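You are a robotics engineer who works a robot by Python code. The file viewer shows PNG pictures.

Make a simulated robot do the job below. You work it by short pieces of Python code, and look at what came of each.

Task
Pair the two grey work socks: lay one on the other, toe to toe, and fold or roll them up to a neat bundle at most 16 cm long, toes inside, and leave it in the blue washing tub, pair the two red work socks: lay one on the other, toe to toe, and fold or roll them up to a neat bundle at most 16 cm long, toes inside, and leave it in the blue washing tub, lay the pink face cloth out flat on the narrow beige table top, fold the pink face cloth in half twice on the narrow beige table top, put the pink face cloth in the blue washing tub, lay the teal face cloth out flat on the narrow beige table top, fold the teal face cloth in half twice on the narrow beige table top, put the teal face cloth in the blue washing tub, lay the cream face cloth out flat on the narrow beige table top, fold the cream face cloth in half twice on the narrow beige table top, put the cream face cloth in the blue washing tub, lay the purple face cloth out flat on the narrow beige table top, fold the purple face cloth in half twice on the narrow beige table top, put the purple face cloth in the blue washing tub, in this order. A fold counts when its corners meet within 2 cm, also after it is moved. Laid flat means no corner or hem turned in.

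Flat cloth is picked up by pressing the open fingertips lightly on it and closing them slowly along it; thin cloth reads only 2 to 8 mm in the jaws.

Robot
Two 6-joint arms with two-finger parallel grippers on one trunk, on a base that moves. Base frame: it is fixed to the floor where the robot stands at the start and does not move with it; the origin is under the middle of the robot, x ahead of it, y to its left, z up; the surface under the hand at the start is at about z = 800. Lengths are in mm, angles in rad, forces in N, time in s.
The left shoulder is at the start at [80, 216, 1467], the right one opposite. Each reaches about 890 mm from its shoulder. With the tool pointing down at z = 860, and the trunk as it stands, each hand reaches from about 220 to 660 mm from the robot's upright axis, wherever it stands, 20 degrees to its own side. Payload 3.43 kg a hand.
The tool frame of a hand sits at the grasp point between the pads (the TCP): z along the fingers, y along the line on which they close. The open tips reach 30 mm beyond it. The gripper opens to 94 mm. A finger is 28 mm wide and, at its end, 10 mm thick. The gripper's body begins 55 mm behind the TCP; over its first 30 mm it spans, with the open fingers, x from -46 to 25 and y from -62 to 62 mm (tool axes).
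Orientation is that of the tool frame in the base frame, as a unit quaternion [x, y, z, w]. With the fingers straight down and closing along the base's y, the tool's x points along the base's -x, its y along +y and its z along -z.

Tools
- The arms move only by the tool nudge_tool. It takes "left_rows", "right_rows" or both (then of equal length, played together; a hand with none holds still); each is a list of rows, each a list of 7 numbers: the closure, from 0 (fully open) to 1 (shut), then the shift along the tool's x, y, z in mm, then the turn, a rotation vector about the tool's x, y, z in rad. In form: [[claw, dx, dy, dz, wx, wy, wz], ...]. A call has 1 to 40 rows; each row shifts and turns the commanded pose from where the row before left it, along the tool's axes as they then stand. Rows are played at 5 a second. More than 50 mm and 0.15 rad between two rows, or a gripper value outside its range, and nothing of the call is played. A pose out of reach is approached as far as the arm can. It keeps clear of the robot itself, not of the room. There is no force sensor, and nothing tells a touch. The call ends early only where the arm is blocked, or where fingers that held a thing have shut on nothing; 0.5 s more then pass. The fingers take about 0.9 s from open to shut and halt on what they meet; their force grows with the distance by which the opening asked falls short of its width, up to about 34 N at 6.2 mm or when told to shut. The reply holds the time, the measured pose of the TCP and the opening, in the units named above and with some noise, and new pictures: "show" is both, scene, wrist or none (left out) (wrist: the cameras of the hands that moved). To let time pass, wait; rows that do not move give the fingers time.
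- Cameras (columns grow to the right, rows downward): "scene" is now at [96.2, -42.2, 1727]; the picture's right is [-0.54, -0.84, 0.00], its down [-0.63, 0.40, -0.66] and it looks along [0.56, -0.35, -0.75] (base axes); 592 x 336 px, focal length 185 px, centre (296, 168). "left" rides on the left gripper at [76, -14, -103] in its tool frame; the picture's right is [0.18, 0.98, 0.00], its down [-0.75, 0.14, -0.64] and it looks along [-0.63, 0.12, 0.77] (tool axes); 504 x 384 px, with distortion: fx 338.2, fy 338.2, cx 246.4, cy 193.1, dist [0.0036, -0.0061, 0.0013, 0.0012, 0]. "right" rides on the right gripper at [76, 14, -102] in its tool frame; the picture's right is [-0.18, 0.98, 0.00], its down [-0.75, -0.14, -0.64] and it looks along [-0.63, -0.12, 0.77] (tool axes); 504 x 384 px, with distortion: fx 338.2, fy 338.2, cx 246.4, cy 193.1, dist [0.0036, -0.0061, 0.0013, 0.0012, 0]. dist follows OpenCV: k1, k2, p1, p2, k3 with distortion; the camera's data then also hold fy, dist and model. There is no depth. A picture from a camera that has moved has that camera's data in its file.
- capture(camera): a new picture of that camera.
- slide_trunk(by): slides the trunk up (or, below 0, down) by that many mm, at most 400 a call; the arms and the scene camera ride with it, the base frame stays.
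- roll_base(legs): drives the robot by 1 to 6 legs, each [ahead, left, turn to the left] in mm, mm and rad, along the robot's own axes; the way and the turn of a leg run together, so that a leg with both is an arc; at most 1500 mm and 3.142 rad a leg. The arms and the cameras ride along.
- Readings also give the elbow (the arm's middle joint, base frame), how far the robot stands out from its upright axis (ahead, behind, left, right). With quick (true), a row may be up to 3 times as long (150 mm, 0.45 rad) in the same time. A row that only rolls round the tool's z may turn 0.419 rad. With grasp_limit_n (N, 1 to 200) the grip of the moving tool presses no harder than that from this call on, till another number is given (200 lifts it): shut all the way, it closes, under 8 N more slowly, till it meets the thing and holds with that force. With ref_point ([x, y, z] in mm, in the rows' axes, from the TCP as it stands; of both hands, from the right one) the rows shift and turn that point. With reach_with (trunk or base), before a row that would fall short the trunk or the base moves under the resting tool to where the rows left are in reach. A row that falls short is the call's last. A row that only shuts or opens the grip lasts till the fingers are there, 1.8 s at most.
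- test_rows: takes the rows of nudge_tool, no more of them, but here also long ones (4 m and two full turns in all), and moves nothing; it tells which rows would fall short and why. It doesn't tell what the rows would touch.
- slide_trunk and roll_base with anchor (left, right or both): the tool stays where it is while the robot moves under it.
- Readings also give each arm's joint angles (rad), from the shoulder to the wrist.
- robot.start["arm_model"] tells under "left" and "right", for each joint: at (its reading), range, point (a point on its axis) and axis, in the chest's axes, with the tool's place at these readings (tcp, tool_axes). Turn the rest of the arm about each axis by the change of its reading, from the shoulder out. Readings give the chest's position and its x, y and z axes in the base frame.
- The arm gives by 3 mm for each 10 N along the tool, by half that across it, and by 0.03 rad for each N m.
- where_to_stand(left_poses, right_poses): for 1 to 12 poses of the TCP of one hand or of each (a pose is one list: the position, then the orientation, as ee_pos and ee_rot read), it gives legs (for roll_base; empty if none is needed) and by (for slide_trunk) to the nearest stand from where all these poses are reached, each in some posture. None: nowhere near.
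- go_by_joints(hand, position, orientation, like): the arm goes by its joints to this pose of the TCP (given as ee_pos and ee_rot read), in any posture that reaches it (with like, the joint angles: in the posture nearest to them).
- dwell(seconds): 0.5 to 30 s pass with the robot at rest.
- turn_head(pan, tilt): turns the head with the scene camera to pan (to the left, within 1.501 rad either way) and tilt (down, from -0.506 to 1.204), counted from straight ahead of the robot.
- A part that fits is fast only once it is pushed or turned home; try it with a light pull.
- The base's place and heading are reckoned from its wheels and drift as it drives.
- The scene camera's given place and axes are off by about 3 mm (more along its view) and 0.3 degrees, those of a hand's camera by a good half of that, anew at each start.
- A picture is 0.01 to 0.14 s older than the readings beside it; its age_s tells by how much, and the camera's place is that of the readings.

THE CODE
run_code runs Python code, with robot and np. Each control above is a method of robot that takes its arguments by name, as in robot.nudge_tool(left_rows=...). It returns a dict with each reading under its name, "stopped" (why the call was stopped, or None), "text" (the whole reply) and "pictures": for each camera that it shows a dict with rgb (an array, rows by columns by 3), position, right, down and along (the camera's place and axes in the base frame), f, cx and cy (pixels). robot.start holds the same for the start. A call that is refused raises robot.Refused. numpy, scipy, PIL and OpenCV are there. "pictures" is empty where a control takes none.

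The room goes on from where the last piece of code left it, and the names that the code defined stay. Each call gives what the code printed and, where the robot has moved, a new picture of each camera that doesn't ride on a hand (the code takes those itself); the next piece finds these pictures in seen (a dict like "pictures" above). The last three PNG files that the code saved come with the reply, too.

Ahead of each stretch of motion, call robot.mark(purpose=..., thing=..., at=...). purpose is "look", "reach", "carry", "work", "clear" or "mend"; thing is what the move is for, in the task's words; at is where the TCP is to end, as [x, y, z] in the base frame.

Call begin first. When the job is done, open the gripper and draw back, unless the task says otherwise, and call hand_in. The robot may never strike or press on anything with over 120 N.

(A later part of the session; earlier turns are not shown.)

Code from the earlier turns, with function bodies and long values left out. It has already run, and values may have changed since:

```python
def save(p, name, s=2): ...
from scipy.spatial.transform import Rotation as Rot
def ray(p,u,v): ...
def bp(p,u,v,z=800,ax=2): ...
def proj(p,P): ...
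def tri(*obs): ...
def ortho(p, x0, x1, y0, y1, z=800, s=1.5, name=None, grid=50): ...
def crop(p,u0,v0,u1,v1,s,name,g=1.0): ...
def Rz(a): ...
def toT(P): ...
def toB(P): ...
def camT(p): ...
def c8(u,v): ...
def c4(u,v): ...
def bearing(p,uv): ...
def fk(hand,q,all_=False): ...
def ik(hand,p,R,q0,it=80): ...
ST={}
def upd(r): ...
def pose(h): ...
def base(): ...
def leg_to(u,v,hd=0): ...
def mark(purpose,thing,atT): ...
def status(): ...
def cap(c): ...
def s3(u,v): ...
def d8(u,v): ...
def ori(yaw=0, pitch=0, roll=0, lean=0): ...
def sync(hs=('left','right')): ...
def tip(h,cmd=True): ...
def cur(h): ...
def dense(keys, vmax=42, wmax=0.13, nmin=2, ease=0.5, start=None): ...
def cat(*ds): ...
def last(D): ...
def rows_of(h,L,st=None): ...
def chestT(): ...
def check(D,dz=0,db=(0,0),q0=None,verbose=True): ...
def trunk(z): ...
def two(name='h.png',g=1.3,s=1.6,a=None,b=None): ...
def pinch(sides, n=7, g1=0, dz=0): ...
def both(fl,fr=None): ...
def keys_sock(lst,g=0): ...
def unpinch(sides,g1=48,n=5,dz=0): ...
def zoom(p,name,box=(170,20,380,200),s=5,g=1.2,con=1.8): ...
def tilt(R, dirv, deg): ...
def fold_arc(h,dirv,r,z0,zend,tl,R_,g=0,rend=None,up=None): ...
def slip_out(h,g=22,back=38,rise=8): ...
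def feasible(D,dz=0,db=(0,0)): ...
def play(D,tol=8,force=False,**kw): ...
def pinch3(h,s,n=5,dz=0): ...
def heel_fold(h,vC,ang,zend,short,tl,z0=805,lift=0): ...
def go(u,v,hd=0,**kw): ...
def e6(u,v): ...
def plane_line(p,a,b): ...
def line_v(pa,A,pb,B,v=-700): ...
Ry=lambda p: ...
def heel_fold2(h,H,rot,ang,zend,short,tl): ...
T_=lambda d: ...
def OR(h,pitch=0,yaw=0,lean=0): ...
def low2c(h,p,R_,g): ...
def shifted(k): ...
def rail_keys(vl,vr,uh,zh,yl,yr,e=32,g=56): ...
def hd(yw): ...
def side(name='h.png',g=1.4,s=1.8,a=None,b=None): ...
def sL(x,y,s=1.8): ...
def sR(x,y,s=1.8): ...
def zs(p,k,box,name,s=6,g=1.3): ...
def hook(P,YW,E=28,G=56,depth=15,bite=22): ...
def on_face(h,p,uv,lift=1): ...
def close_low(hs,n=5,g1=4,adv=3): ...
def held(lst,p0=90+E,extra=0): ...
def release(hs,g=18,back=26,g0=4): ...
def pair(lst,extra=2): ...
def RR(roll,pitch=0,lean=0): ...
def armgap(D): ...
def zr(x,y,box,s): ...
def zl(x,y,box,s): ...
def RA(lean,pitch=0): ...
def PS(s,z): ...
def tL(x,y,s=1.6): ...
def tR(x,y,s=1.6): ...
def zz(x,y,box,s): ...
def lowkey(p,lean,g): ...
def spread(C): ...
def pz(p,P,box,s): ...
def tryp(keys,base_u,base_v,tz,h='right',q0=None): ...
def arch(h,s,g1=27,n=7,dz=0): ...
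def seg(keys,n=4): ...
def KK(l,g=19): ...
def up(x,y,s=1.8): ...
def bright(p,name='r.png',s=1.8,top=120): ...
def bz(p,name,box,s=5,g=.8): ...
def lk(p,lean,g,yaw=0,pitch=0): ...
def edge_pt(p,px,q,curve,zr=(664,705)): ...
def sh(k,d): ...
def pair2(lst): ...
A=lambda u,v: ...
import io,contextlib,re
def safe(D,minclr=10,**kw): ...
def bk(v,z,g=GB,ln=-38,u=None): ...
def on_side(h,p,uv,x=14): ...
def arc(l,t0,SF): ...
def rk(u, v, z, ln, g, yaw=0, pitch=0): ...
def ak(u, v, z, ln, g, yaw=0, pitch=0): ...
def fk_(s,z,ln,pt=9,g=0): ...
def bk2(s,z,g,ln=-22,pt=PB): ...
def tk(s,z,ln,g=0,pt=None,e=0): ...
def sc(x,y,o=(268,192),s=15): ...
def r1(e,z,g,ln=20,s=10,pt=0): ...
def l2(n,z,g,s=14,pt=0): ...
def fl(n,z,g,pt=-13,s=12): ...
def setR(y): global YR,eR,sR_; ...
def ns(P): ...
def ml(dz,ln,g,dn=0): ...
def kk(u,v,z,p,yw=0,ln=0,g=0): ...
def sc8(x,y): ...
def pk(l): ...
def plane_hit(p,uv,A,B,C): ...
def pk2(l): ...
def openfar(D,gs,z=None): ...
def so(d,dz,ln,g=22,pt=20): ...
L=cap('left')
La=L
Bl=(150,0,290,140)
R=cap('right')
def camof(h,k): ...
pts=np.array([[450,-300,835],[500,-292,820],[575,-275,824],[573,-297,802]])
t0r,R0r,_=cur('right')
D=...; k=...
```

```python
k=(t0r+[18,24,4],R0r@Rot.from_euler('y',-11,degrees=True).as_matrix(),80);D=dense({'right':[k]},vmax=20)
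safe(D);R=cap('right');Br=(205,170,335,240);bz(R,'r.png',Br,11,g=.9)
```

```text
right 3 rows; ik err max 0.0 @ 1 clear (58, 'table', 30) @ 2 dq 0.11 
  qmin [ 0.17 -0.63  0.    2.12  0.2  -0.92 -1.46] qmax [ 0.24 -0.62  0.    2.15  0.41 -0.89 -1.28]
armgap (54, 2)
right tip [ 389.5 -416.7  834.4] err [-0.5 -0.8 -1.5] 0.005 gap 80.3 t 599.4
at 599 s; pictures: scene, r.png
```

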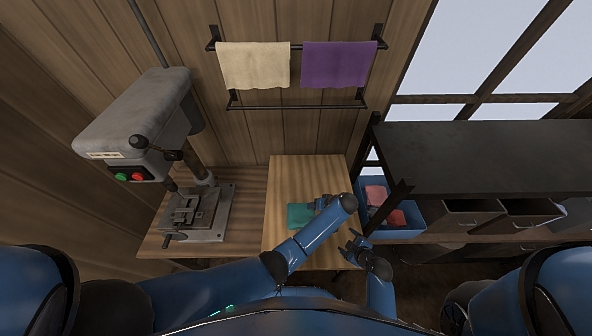

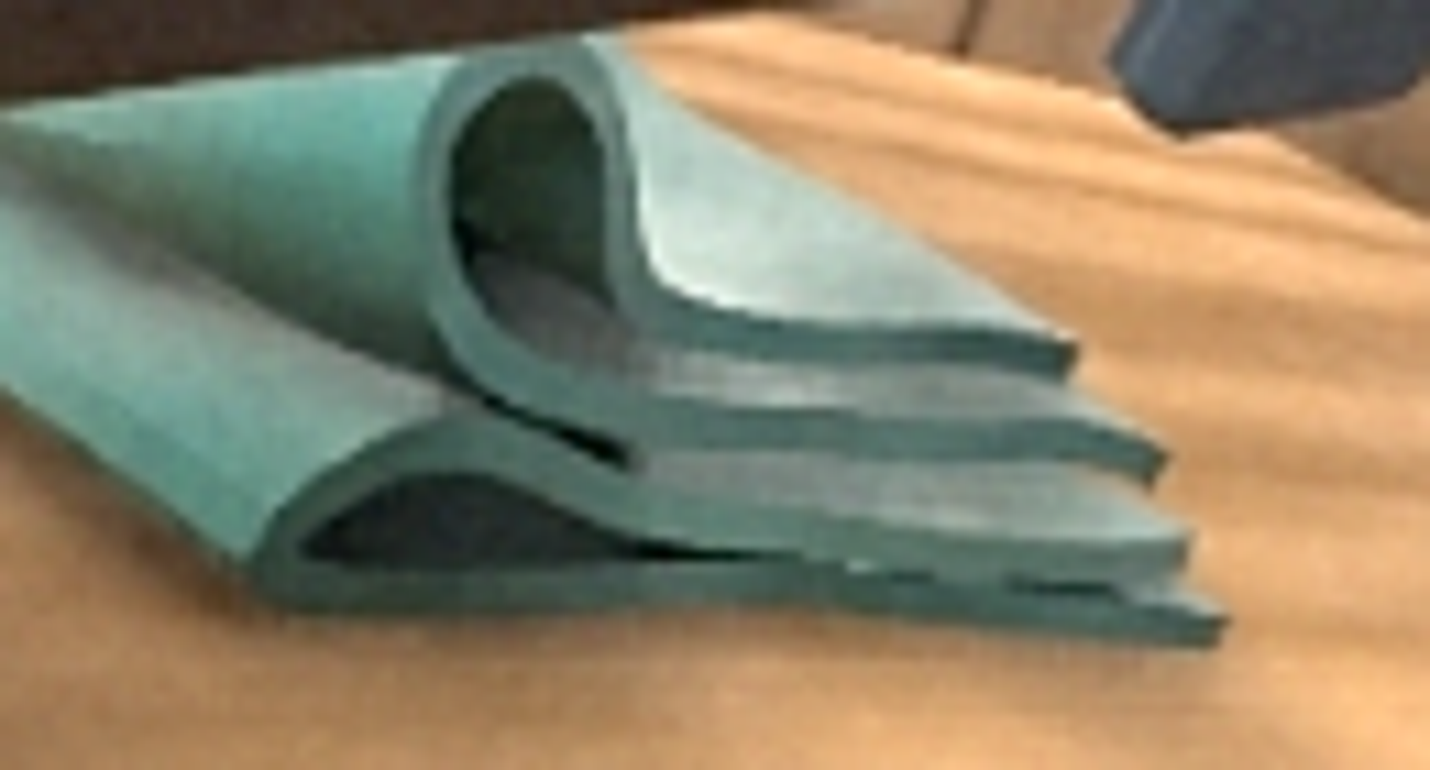

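```python
c4=tri((La,*zz(555,182,Bl,8)),(R,*zz(1075,345,Br,11)));c3=tri((La,*zz(703,160,Bl,8)),(R,*zz(1165,455,Br,11)));print(c4,c3)
print('2',[bp(R,*zz(1186,542,Br,11),z).round(1) for z in(809,811,813)],'1',[bp(R,*zz(1226,622,Br,11),z).round(1) for z in(804,806)])
for nm,q,v in(('lowtube',(255,590),-303),('lowtop',(470,415),-302),('loop near',(420,200),-285),('loop top',(540,35),-283),('loop far',(630,150),-281),('4 foot',(670,300),-279),('3 foot',(600,440),-292),('3 mid',(850,455),-290),('2 mid',(850,525),-297),('4 mid',(850,330),-275)):
    print(nm,bp(R,*zz(*q,Br,11),v,1).round(1))
print(R['position'])
```

```text
(array([ 570.62956348, -272.36923952,  821.45170791]), [array([ 0.1, -0.2]), array([-0.1, -0. ])]) (array([ 579.89925312, -281.73818647,  814.27477655]), [array([ 0.2, -0.3]), array([-0.2,  0. ])])
2 [array([ 574.6, -291.8,  809. ]), array([ 567.5, -296.5,  811. ]), array([ 560.3, -301.3,  813. ])] 1 [array([ 575.5, -299.5,  804. ]), array([ 568.7, -303.8,  806. ])]
lowtube [ 448.8 -303.   803.3]
lowtop [ 463.8 -302.   818.3]
loop near [ 467.3 -285.   829.1]
loop top [ 474.9 -283.   843.5]
loop far [ 491.1 -281.   835.1]
4 foot [ 504.5 -279.   822. ]
3 foot [ 488.9 -292.   813.5]
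3 mid [ 522.1 -290.   813.7]
2 mid [ 517.3 -297.   809.9]
4 mid [ 533.4 -275.   820.4]
[ 271.14458918 -494.28528378  894.        ]
at 599 s; pictures: none, as the robot has not moved
```

```python
def nf(u,v,z,g,pt=42,yw=4,ln=-5):
    R_=OR('left',pt,yw,ln);return (np.array([u,v,z],float)+R_[:,1]*g/2,R_,g)
Kp=[(np.array([492,-270,884.]),ori(pitch=28,roll=-35,lean=10),56),(np.array([470,-264,866.]),ori(pitch=38,roll=-75,lean=0),60),nf(447,-264,826,60)]
D=dense({'left':Kp},vmax=30,wmax=.14);check(D);print(armgap({'left':D['left'],'right':[cur('right')]*len(D['left'])}),robot.test_rows(left_rows=rows_of('left',D['left'])[0])['text'][:200])
Lh=nf(484,-262,855,0)
for ln,pt,u in((40,0,535),(45,0,535),(42,-8,535),(42,8,535)):
    k=rk(u,-262,818,ln,36,0,pt);print(ln,pt,armgap({'left':[Lh],'right':[k]}));check({'right':[k]})
```

```text
left 12 rows; ik err max 0.0 @ 1 clear (63, 'table', 26) @ 11 dq 0.15 
  qmin [-0.93 -0.07  0.    1.31 -0.6  -1.72 -0.46] qmax [-0.86  0.4   0.    1.79 -0.47 -1.22  0.69]
(60, 0) every row is in reach
40 0 (6, 0)
right 1 rows; ik err max 0.0 @ 0 clear (53, 'table', 26) @ 0 dq 0 
  qmin [-0.06  0.19  0.    1.39  0.7  -1.55  0.05] qmax [-0.06  0.19  0.    1.39  0.7  -1.55  0.05]
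45 0 (18, 0)
right 1 rows; ik err max 0.0 @ 0 clear (45, 'table', 26) @ 0 dq 0 
  qmin [-0.02  0.2   0.    1.35  0.79 -1.54 -0.01] qmax [-0.02  0.2   0.    1.35  0.79 -1.54 -0.01]
42 -8 (16, 0)
right 1 rows; ik err max 0.0 @ 0 clear (44, 'table', 20) @ 0 dq 0 
  qmin [-0.04  0.3   0.    1.23  0.73 -1.65 -0.  ] qmax [-0.04  0.3   0.    1.23  0.73 -1.65 -0.  ]
42 8 (-5, 0)
right 1 rows; ik err max 0.0 @ 0 clear (47, 'table', 26) @ 0 dq 0 
  qmin [-0.05  0.1   0.    1.49  0.73 -1.42  0.05] qmax [-0.05  0.1   0.    1.49  0.73 -1.42  0.05]
at 599 s; pictures: scene
```

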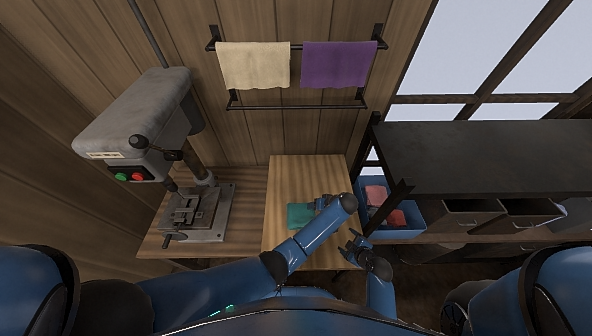

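```python
mark('mend','teal face cloth',Kp[-1][0])
safe(D);R=cap('right');L=cap('left');Br=(205,170,400,260);bz(R,'r.png',Br,7,g=.9);bright(L,'l.png')
```

```text
left 12 rows; ik err max 0.0 @ 1 clear (63, 'table', 26) @ 11 dq 0.15 
  qmin [-0.93 -0.07  0.    1.31 -0.6  -1.72 -0.46] qmax [-0.86  0.4   0.    1.79 -0.47 -1.22  0.69]
armgap (60, 0)
left tip [ 469.1 -260.9  845.9] err [ 0.  -0.2 -0.1] 0.003 gap 60.5 t 602.2
at 602 s; pictures: scene, r.png, l.png
```

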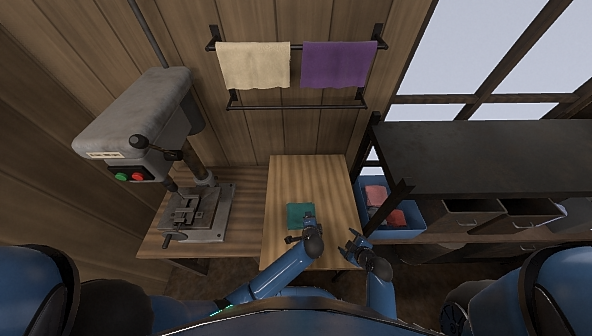

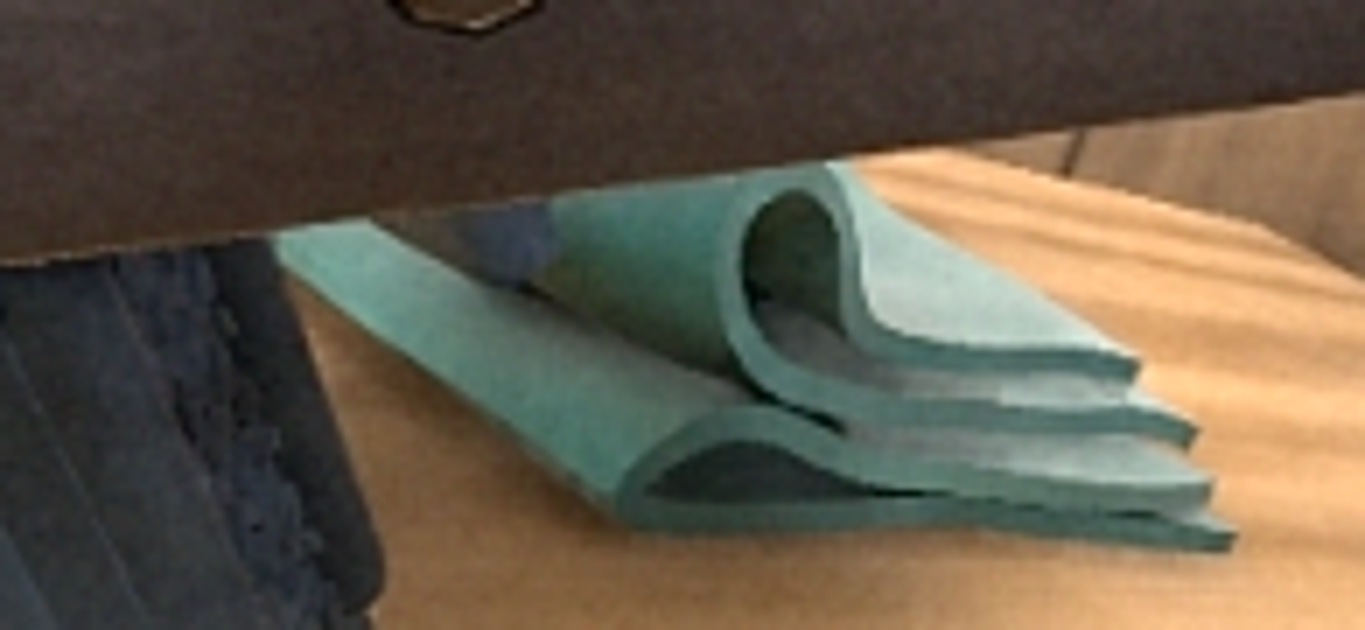

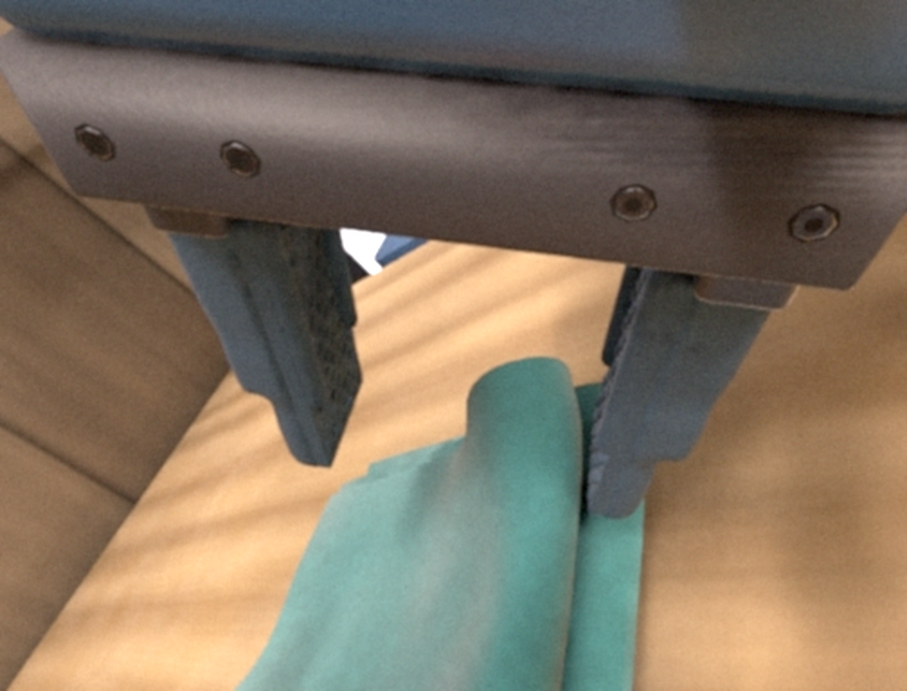

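```python
D=dense({'left':[nf(456,-266,822.5,56,32),nf(465,-266,821,45,26)]},vmax=14)
D=cat(D,{'left':[nf(471,-266,820,33,26),nf(476,-266,819.5,21,26),nf(480,-266,819.5,12,26),nf(481,-266,819.5,7,26),(nf(481,-266,819.5,7,26)[0],nf(481,-266,819.5,7,26)[1],0)]})
D=cat(D,{'left':D['left'][-1:]})
mark('mend','teal face cloth',(484,-262,855))
safe(D);print(ST['left_finger_gap'])
if 4.5<ST['left_finger_gap']<10:
    safe(dense({'left':[nf(484,-263,836,0,35),nf(482,-257,856,0,44)]},vmax=14))
R=cap('right');L=cap('left');bz(R,'r.png',Br,7,g=.9);bright(L,'l.png')
```

```text
left 10 rows; ik err max 0.0 @ 4 clear (66, 'table', 26) @ 0 dq 0.11 
  qmin [-0.9  -0.05  0.    1.64 -0.54 -1.36 -0.7 ] qmax [-0.77  0.05  0.    1.73 -0.29 -1.24 -0.5 ]
armgap (69, 0)
left tip [ 484.  -265.6  822. ] err [-0.1  0.1  1. ] 0.001 gap 9.0 t 604.5
9.0
left 4 rows; ik err max 0.0 @ 1 clear (66, 'table', 26) @ 0 dq 0.11 
  qmin [-0.9  -0.06  0.    1.66 -0.62 -1.3  -0.65] qmax [-0.8   0.03  0.    1.74 -0.35 -1.2  -0.47]
armgap (75, 3)
left tip [ 482.2 -257.7  857.3] err [ 0.2 -0.8  1.2] 0.004 gap 6.1 t 605.9
at 606 s; pictures: scene, r.png, l.png
```

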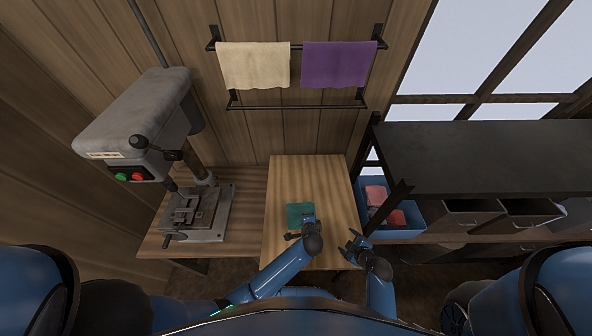

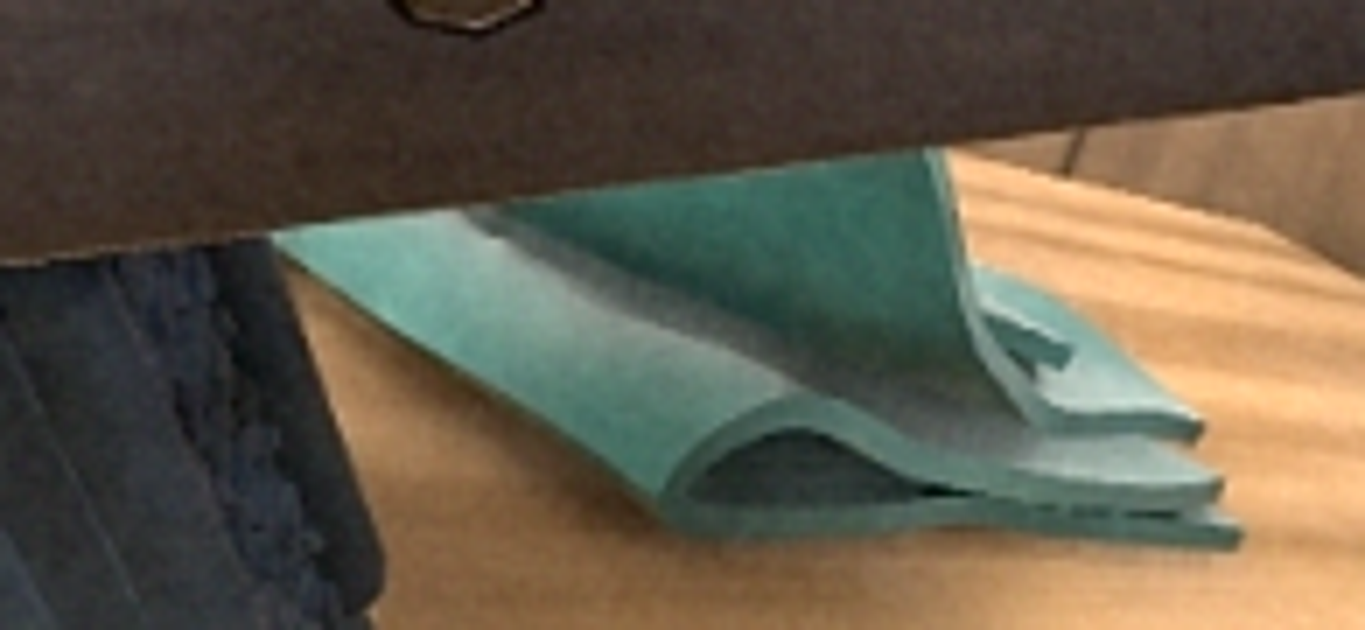

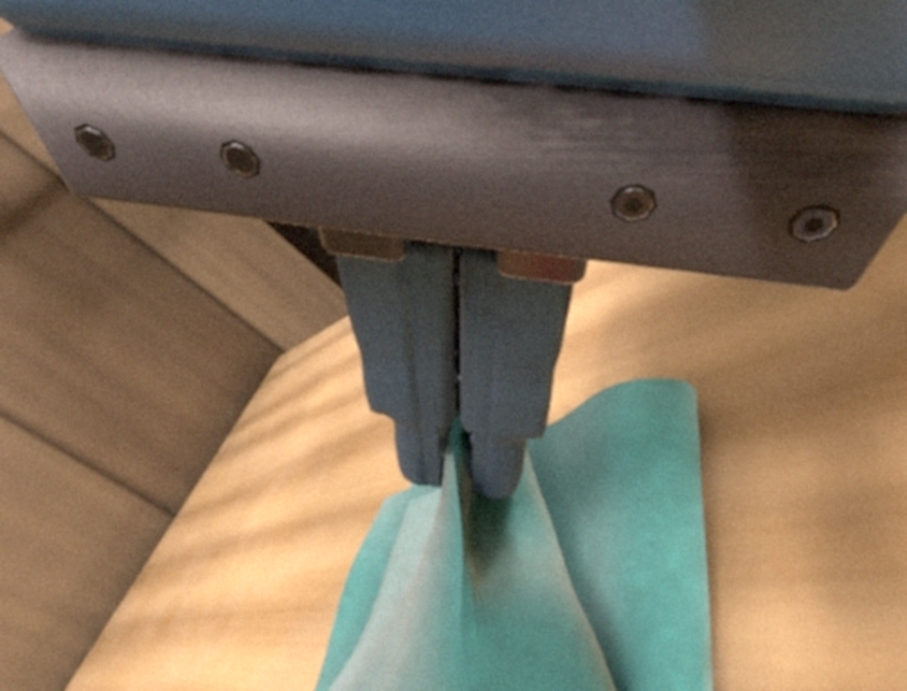

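```python
Rb=R;Lb=L
for nm,q,v in(('3 top',(935,155),-280),('3 a',(965,300),-281),('3 b',(1000,380),-282),('3 foot',(1045,422),-283),('3 corner',(1198,420),-282),('4 corner',(1072,348),-271),('4 a',(985,300),-268),('lowtube top',(800,395),-302),('2 at',(950,470),-298),('2 corner',(1220,482),-296),('1 corner',(1240,532),-299)):
    print(nm,bp(R,*zz(*q,Br,7),v,1).round(1))
print('L cam far edges',[bp(L,*up(*q),z).round(1) for q,z in(((390,497),815),((345,600),815),((412,497),824),((375,585),822),((335,680),820))])
def rs(u,v,z,g=34,ln=58,pt=0): return rk(u,v,z,ln,g,0,pt)
for k in(rs(505,-305,826),rs(505,-260,823),rs(533,-260,819)):
    print(armgap({'left':[nf(492,-257,872,0,44)],'right':[k]}),armgap({'left':[nf(486,-262,832,0,32)],'right':[k]}));check({'right':[k]})
```

```text
3 top [ 500.5 -280.   847.8]
3 a [ 515.9 -281.   829. ]
3 b [ 528.5 -282.   818.4]
3 foot [ 540.7 -283.   813.1]
3 corner [ 578.6 -282.   816.1]
4 corner [ 555.1 -271.   821.2]
4 a [ 535.  -268.   825.6]
lowtube top [ 470.5 -302.   820.2]
2 at [ 506.6 -298.   810.4]
2 corner [ 570.6 -296.   811.5]
1 corner [ 577.1 -299.   804.5]
L cam far edges [array([ 578.2, -282.8,  815. ]), array([ 579.8, -240.2,  815. ]), array([ 548.8, -273.1,  824. ]), array([ 553.5, -241.6,  822. ]), array([ 558.1, -212.3,  820. ])]
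(16, 0) (15, 0)
right 1 rows; ik err max 0.0 @ 0 clear (-14, 'post', 16) @ 0 dq 0 
  qmin [ 0.18  0.15  0.    1.31  0.99 -1.67 -0.19] qmax [ 0.18  0.15  0.    1.31  0.99 -1.67 -0.19]
(-7, 0) (-3, 0)
right 1 rows; ik err max 0.0 @ 0 clear (25, 'post', 16) @ 0 dq 0 
  qmin [ 0.07  0.13  0.    1.32  1.01 -1.57 -0.14] qmax [ 0.07  0.13  0.    1.32  1.01 -1.57 -0.14]
(20, 0) (18, 0)
right 1 rows; ik err max 0.0 @ 0 clear (24, 'table', 26) @ 0 dq 0 
  qmin [ 0.06  0.22  0.    1.19  1.01 -1.54 -0.17] qmax [ 0.06  0.22  0.    1.19  1.01 -1.54 -0.17]
at 606 s; pictures: none, as the robot has not moved
```

```python
import itertools
for lnL,ptL in((-18,44),(-22,48)):
  for ln,pt,yw in((48,0,0),(48,-8,0),(50,-6,8),(45,-8,0)):
    Lh=nf(492,-250,872,0,ptL,0,lnL);Lw=nf(486,-262,830,0,ptL-12,0,lnL+8)
    ks=[rk(505,-294,826,ln,32,yw,pt),rk(505,-258,823,ln,32,yw,pt),rk(533,-258,818,ln,32,yw,pt)]
    f=io.StringIO()
    with contextlib.redirect_stdout(f): check({'right':ks})
    print(lnL,ptL,'|',ln,pt,yw,[armgap({'left':[Lh],'right':[k]})[0] for k in ks],armgap({'left':[Lw],'right':[ks[-1]]})[0],re.findall(r'clear \(.*?\)',f.getvalue()))
```

```text
-18 44 | 48 0 0 [12, -6, 20] 16 ["clear (18, 'post', 16)"]
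-18 44 | 48 -8 0 [12, -3, 24] 26 ["clear (22, 'post', 15)"]
-18 44 | 50 -6 8 [11, -3, 23] 24 ["clear (23, 'post', 14)"]
-18 44 | 45 -8 0 [12, -3, 24] 26 ["clear (30, 'post', 15)"]
-22 48 | 48 0 0 [11, -6, 21] 25 ["clear (18, 'post', 16)"]
-22 48 | 48 -8 0 [12, -2, 25] 27 ["clear (22, 'post', 15)"]
-22 48 | 50 -6 8 [11, -3, 24] 24 ["clear (23, 'post', 14)"]
-22 48 | 45 -8 0 [11, -3, 24] 27 ["clear (30, 'post', 15)"]
at 606 s; pictures: none, as the robot has not moved
```

```python
def ff(u,v,z,g,pt=-18,yw=0):
    R_=OR('right',pt,yw);y=R_[:,1]*np.sign(R_[0,1]);return (np.array([u,v,z],float)-y*g/2,R_,g)
KR_=[(np.array([455,-385,858.]),ori(pitch=25,roll=72,lean=4),65),(np.array([545,-320,858.]),ori(pitch=-4,roll=88),52),ff(594,-268,836,46,-15),ff(590,-265,806,46)]
KL_=[cur('left'),nf(482,-257,856,0,44,4,-9),nf(482,-257,856,0,44,4,-12),nf(482,-257,856,0,44,4,-12)]
D=dense({'right':KR_,'left':KL_},vmax=[36,36,26,16],wmax=.14);check(D);print(armgap(D))
print(robot.test_rows(**{h+'_rows':rows_of(h,D[h])[0] for h in D})['text'][:200])
print(armgap({'left':[nf(500,-260,832,0,38,4,-12)],'right':[ff(576,-265,804,46)]}),armgap({'left':[nf(500,-260,832,0,38,4,-12)],'right':[ff(556,-265,822,6)]}))
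```

```text
right 13 rows; ik err max 0.0 @ 5 clear (53, 'post', 32) @ 3 dq 0.2 
  qmin [-0.29 -0.57  0.    0.79 -0.02 -1.88 -1.34] qmax [ 0.15  0.63  0.    2.15  0.29 -0.97 -1.15]
left 13 rows; ik err max 0.0 @ 9 clear (66, 'table', 26) @ 10 dq 0.02 
  qmin [-0.9  -0.11  0.    1.74 -0.62 -1.2  -0.47] qmax [-0.87 -0.06  0.    1.78 -0.56 -1.1  -0.43]
(1, 5)
every row is in reach
(8, 0) (24, 0)
at 606 s; pictures: scene
```

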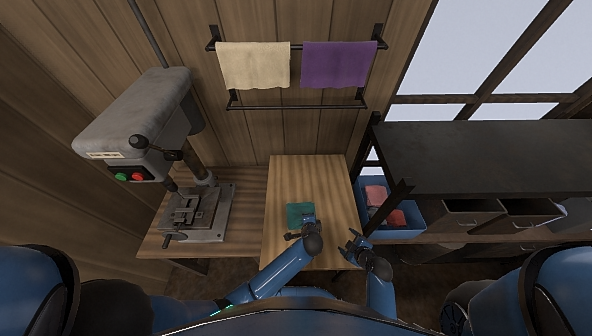

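```python
KR_=[(np.array([470,-388,856.]),ori(pitch=22,roll=74,lean=4),62),(np.array([562,-338,852.]),ori(pitch=-7,roll=88),50),ff(596,-272,834,46,-16),ff(590,-265,806,46)]
D=dense({'right':KR_,'left':KL_},vmax=[36,36,26,16],wmax=.14)
mark('mend','teal face cloth',KR_[-1][0])
safe(D);R=cap('right');L=cap('left');two();Br=(60,40,360,230);bz(R,'r.png',Br,5,g=.9)
```

```text
right 14 rows; ik err max 0.0 @ 5 clear (40, 'post', 32) @ 3 dq 0.18 
  qmin [-0.29 -0.57  0.    0.79  0.   -1.87 -1.36] qmax [ 0.16  0.63  0.    2.13  0.3  -0.97 -1.21]
left 14 rows; ik err max 0.0 @ 6 clear (66, 'table', 26) @ 11 dq 0.02 
  qmin [-0.9  -0.11  0.    1.74 -0.62 -1.2  -0.47] qmax [-0.87 -0.06  0.    1.78 -0.56 -1.1  -0.43]
armgap (19, 5)
right tip [ 568.2 -265.2  812.3] err [-0.  -0.3 -0.7] 0.005 gap 46.4 t 609.2
left tip [ 482.3 -256.8  856.3] err [0.3 0.3 0.3] 0.007 gap 5.8 t 609.2
at 609 s; pictures: scene, h.png, r.png
```

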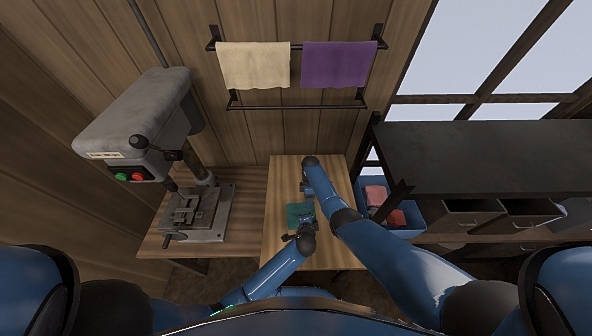

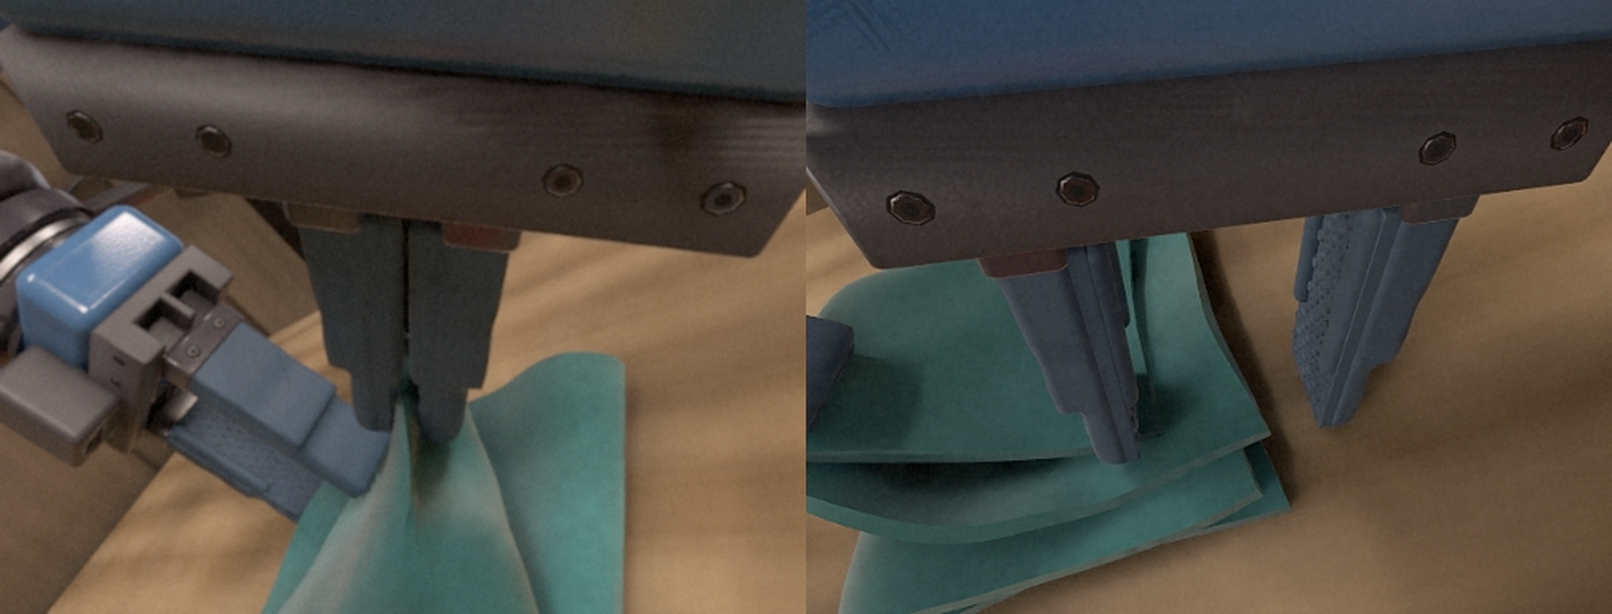

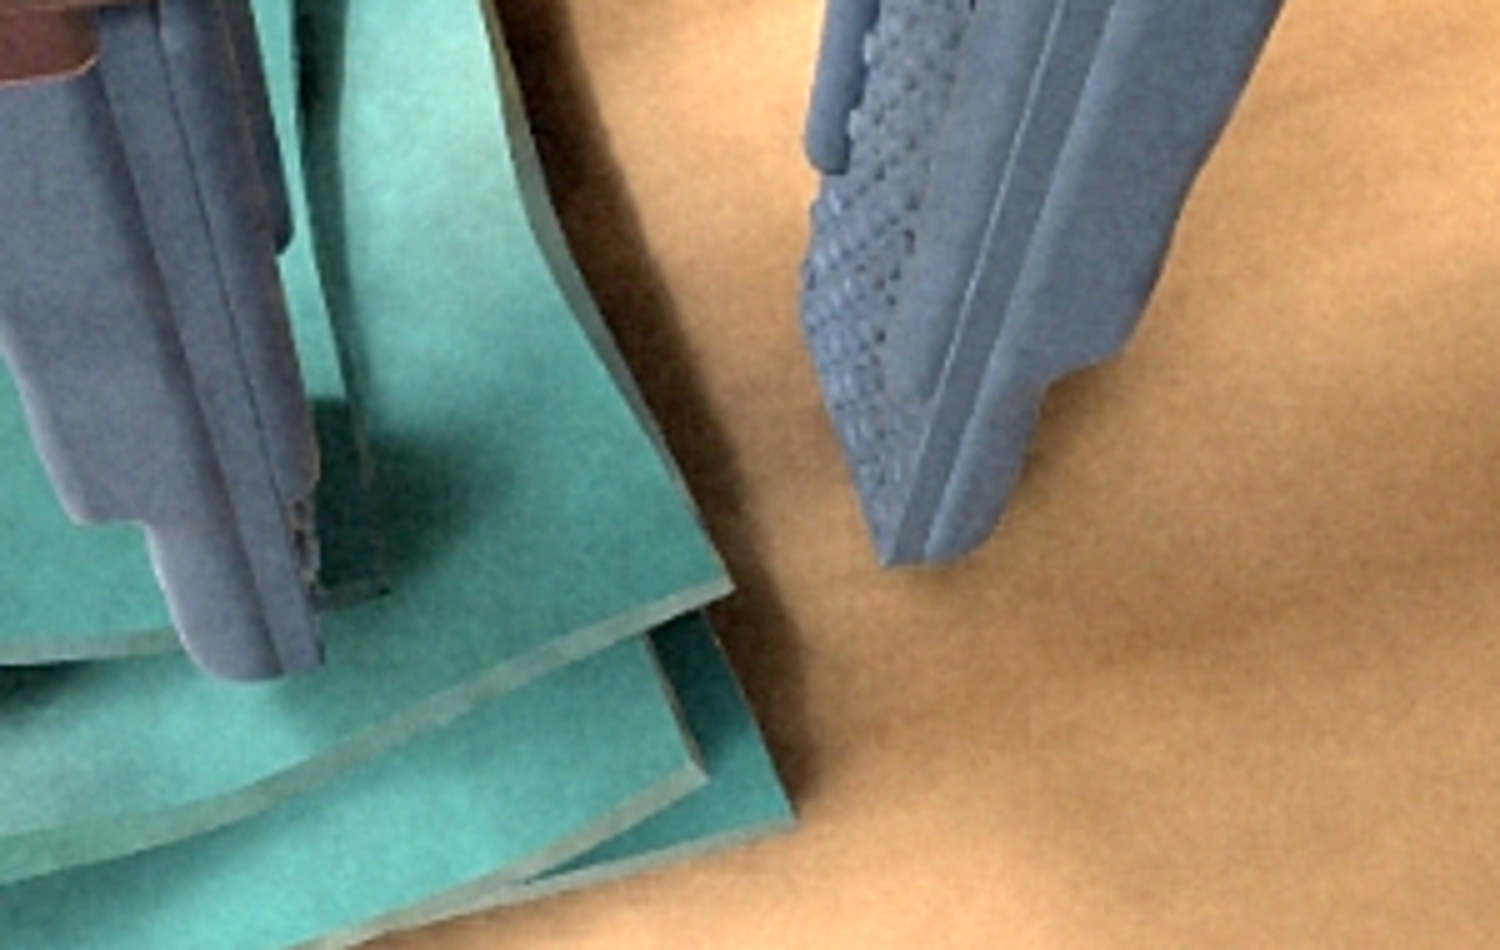

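```python
Bb=(205,170,400,260)
for nm,a,b in(('4',(1072,348),(383,582)),('3',(1198,420),(728,582)),('2',(1220,482),(698,766)),('1',(1240,532),(793,817))):
    print(nm,tri((Rb,*zz(*a,Bb,7)),(R,*zz(*b,Br,5))))
print('3 far edge',[bp(R,*zz(*q,Br,5),816).round(1) for q in((640,420),(545,250),(500,100))])
print('4 far edge',[bp(R,*zz(*q,Br,5),822).round(1) for q in((345,400),(310,250),(297,100))])
```

```text
4 (array([ 552.66485392, -274.32116863,  821.26309956]), [array([-0.7, -1. ]), array([2.2, 2.4])])
3 (array([ 580.22149417, -281.61445581,  815.42380895]), [array([-0.4, -0.4]), array([1.2, 1.2])])
2 (array([ 573.7658378 , -294.04368791,  810.58470877]), [array([-0.1, -0. ]), array([0.2, 0.2])])
1 (array([ 579.22384548, -297.79861097,  803.89634812]), [array([-0.1, -0.1]), array([0.2, 0.3])])
3 far edge [array([ 576.9, -265.6,  816. ]), array([ 572. , -244.5,  816. ]), array([ 570.9, -224.1,  816. ])]
4 far edge [array([ 552.4, -257.6,  822. ]), array([ 550.8, -239.7,  822. ]), array([ 551.3, -220. ,  822. ])]
at 609 s; pictures: none, as the robot has not moved
```

```python
D=dense({'left':[nf(486,-258,844,0,42,4,-12),nf(494,-259,834,0,40,4,-12),nf(500,-259,830,0,40,4,-12)],'right':[ff(590,-266,808,54,-20),ff(589,-266,805,60,-21),ff(589,-266,804.5,60,-21)]},vmax=8)
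check(D);print(armgap(D))
full=D
def armgap2(D,skipf=True):
    # real finger boxes are thinner than the spheres used in armgap
    return armgap(D)
print(robot.test_rows(**{h+'_rows':rows_of(h,D[h])[0] for h in D})['text'][:200])
l_=D['left'][-1];r_=D['right'][-1]
print('left far finger outer',(l_[0]+l_[1][:,1]*13).round(),(l_[0]+l_[1][:,1]*18-l_[1][:,2]*16).round(),'right near finger outer',(r_[0]+r_[1][:,1]*40).round(),(r_[0]+r_[1][:,1]*46-r_[1][:,2]*16).round())
```

```text
left 6 rows; ik err max 0.0 @ 0 clear (48, 'table', 26) @ 5 dq 0.03 
  qmin [-0.86 -0.1   0.    1.68 -0.55 -1.09 -0.51] qmax [-0.8  -0.05  0.    1.77 -0.47 -1.05 -0.44]
right 6 rows; ik err max 0.0 @ 1 clear (70, 'table', 20) @ 5 dq 0.01 
  qmin [-0.29  0.63  0.    0.75  0.09 -1.75 -1.29] qmax [-0.29  0.65  0.    0.79  0.1  -1.73 -1.28]
(8, 5)
every row is in reach
left far finger outer [ 510. -257.  838.] [ 503. -254.  853.] right near finger outer [ 524. -266.  830.] [ 524. -266.  847.]
at 609 s; pictures: scene
```

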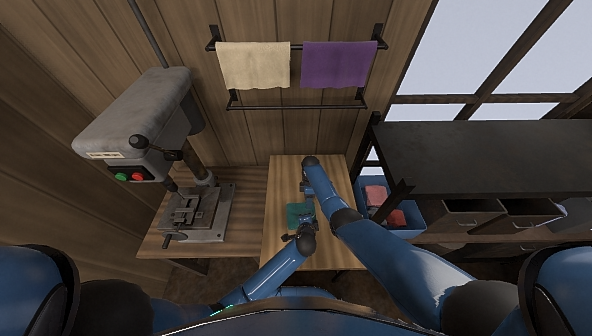

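```python
mark('mend','teal face cloth',(500,-259,830))
safe(D);R=cap('right');L=cap('left');two();bz(R,'r.png',Br,5,g=.9)
```

```text
left 6 rows; ik err max 0.0 @ 0 clear (48, 'table', 26) @ 5 dq 0.03 
  qmin [-0.86 -0.1   0.    1.68 -0.55 -1.09 -0.51] qmax [-0.8  -0.05  0.    1.77 -0.47 -1.05 -0.44]
right 6 rows; ik err max 0.0 @ 1 clear (70, 'table', 20) @ 5 dq 0.01 
  qmin [-0.29  0.63  0.    0.75  0.09 -1.75 -1.29] qmax [-0.29  0.65  0.    0.79  0.1  -1.73 -1.28]
armgap (8, 5)
left tip [ 499.9 -259.2  830.8] err [-0.1 -0.2  0.8] 0.005 gap 5.8 t 610.7
right tip [ 560.8 -266.6  814.5] err [-0.3 -0.7 -0.7] 0.006 gap 59.4 t 610.7
at 611 s; pictures: scene, h.png, r.png
```

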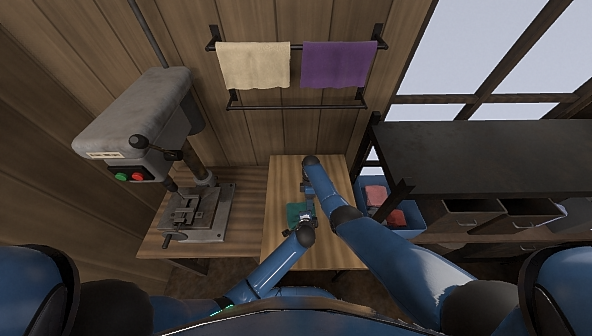

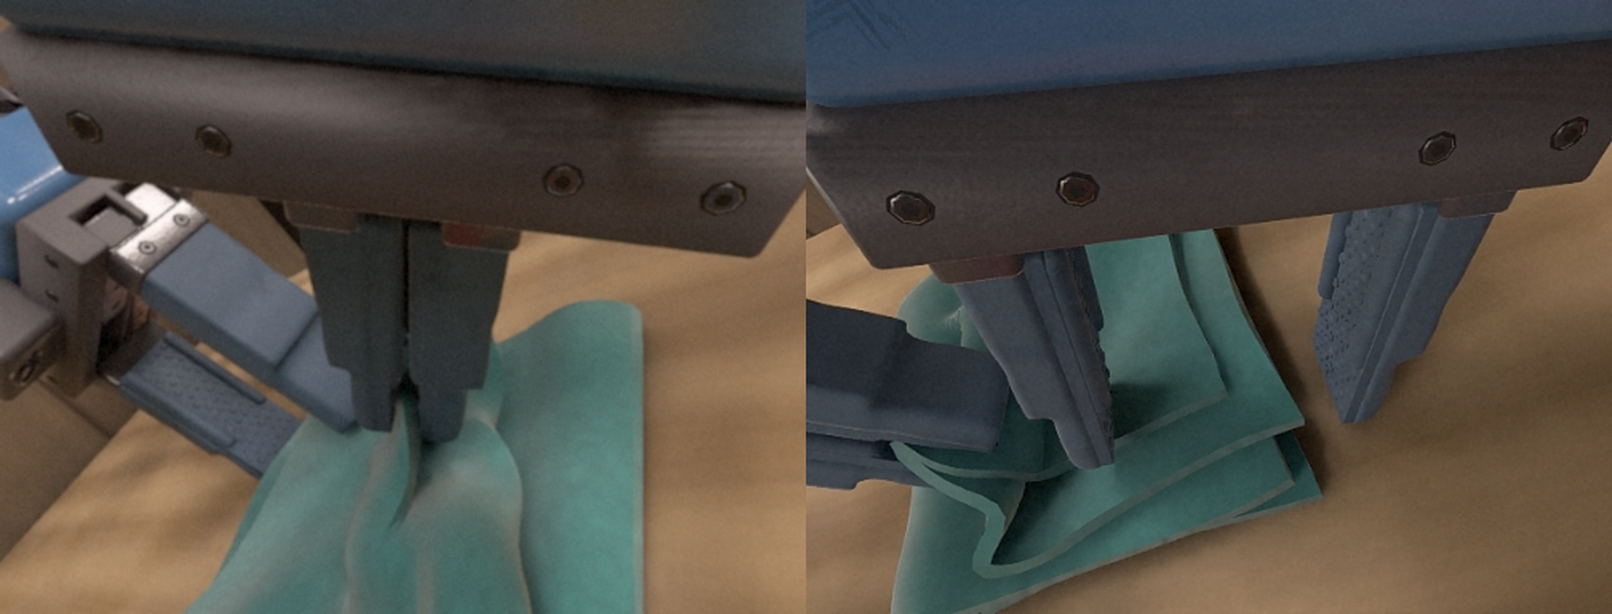

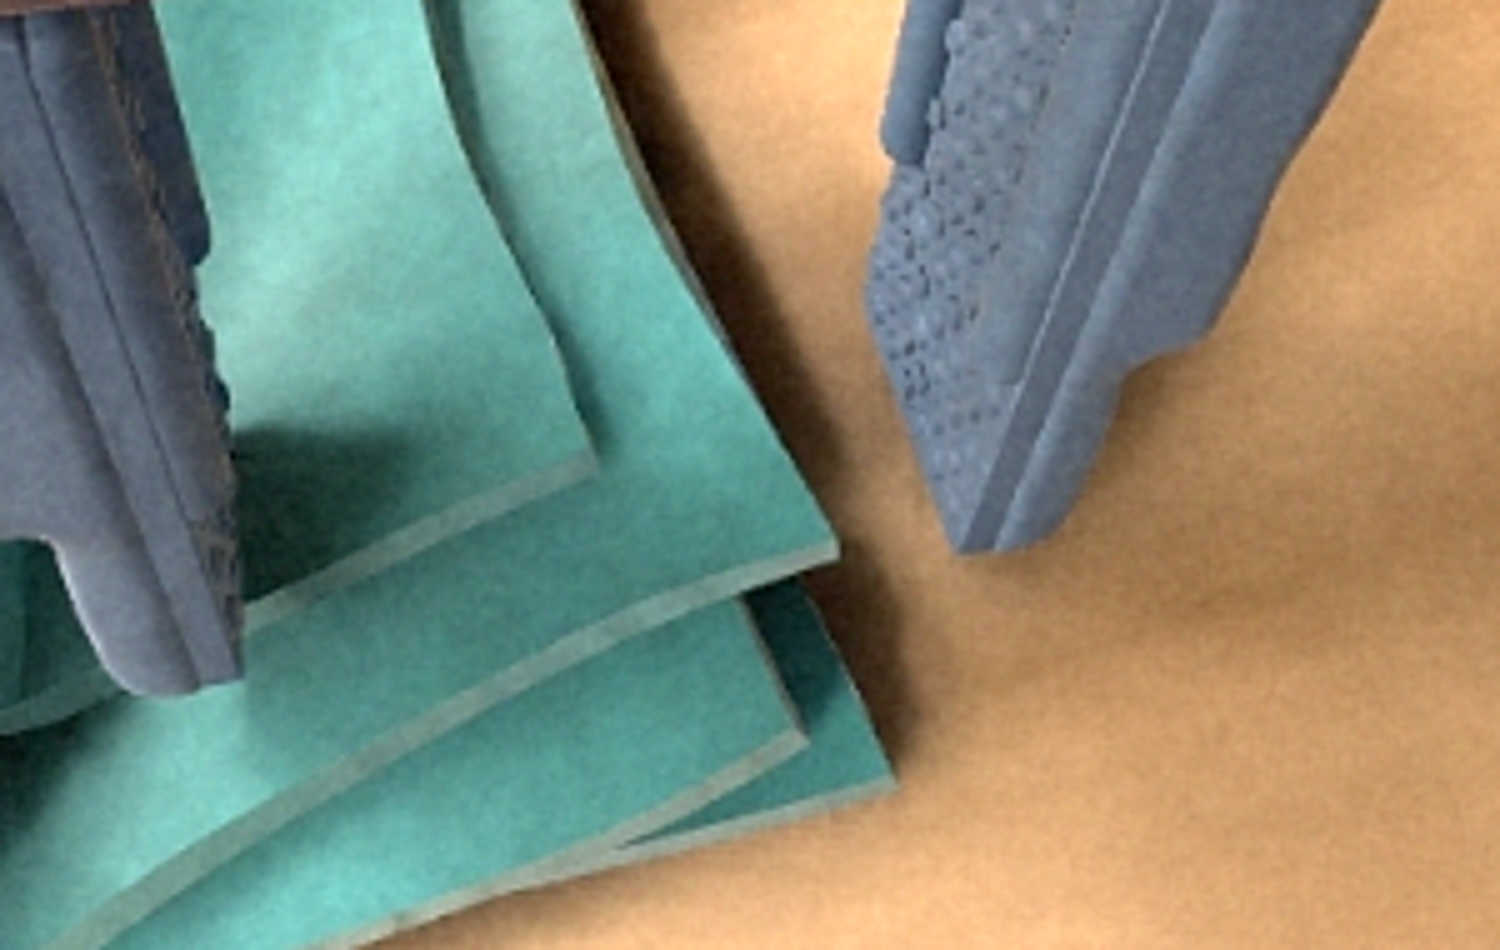

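```python
D=dense({'left':[nf(500,-259,830,0,42,4,-12),nf(503,-260,829,0,46,4,-12),nf(508,-262,828,0,49,4,-10)],'right':[ff(592,-266,812,58,-21),ff(594,-266,814,56,-21),ff(594,-266,814,54,-21)]},vmax=5)
safe(D,)  if armgap(D)[0]>=8 else print(armgap(D))
R=cap('right');L=cap('left');two();bz(R,'r.png',Br,5,g=.9)
```

```text
left 5 rows; ik err max 0.0 @ 0 clear (30, 'table', 26) @ 4 dq 0.1 
  qmin [-0.87 -0.07  0.    1.59 -0.71 -1.05 -0.5 ] qmax [-0.8  -0.05  0.    1.67 -0.47 -0.98 -0.31]
right 5 rows; ik err max 0.0 @ 2 clear (73, 'table', 26) @ 0 dq 0.02 
  qmin [-0.29  0.65  0.    0.73  0.1  -1.77 -1.29] qmax [-0.28  0.68  0.    0.76  0.1  -1.76 -1.29]
armgap (9, 0)
left tip [ 507.4 -262.4  828.9] err [-0.6 -0.3  0.9] 0.006 gap 5.8 t 612.4
right tip [ 568.3 -266.8  822.9] err [-0.7 -0.9 -0.7] 0.006 gap 53.3 t 612.4
at 612 s; pictures: scene, h.png, r.png
```

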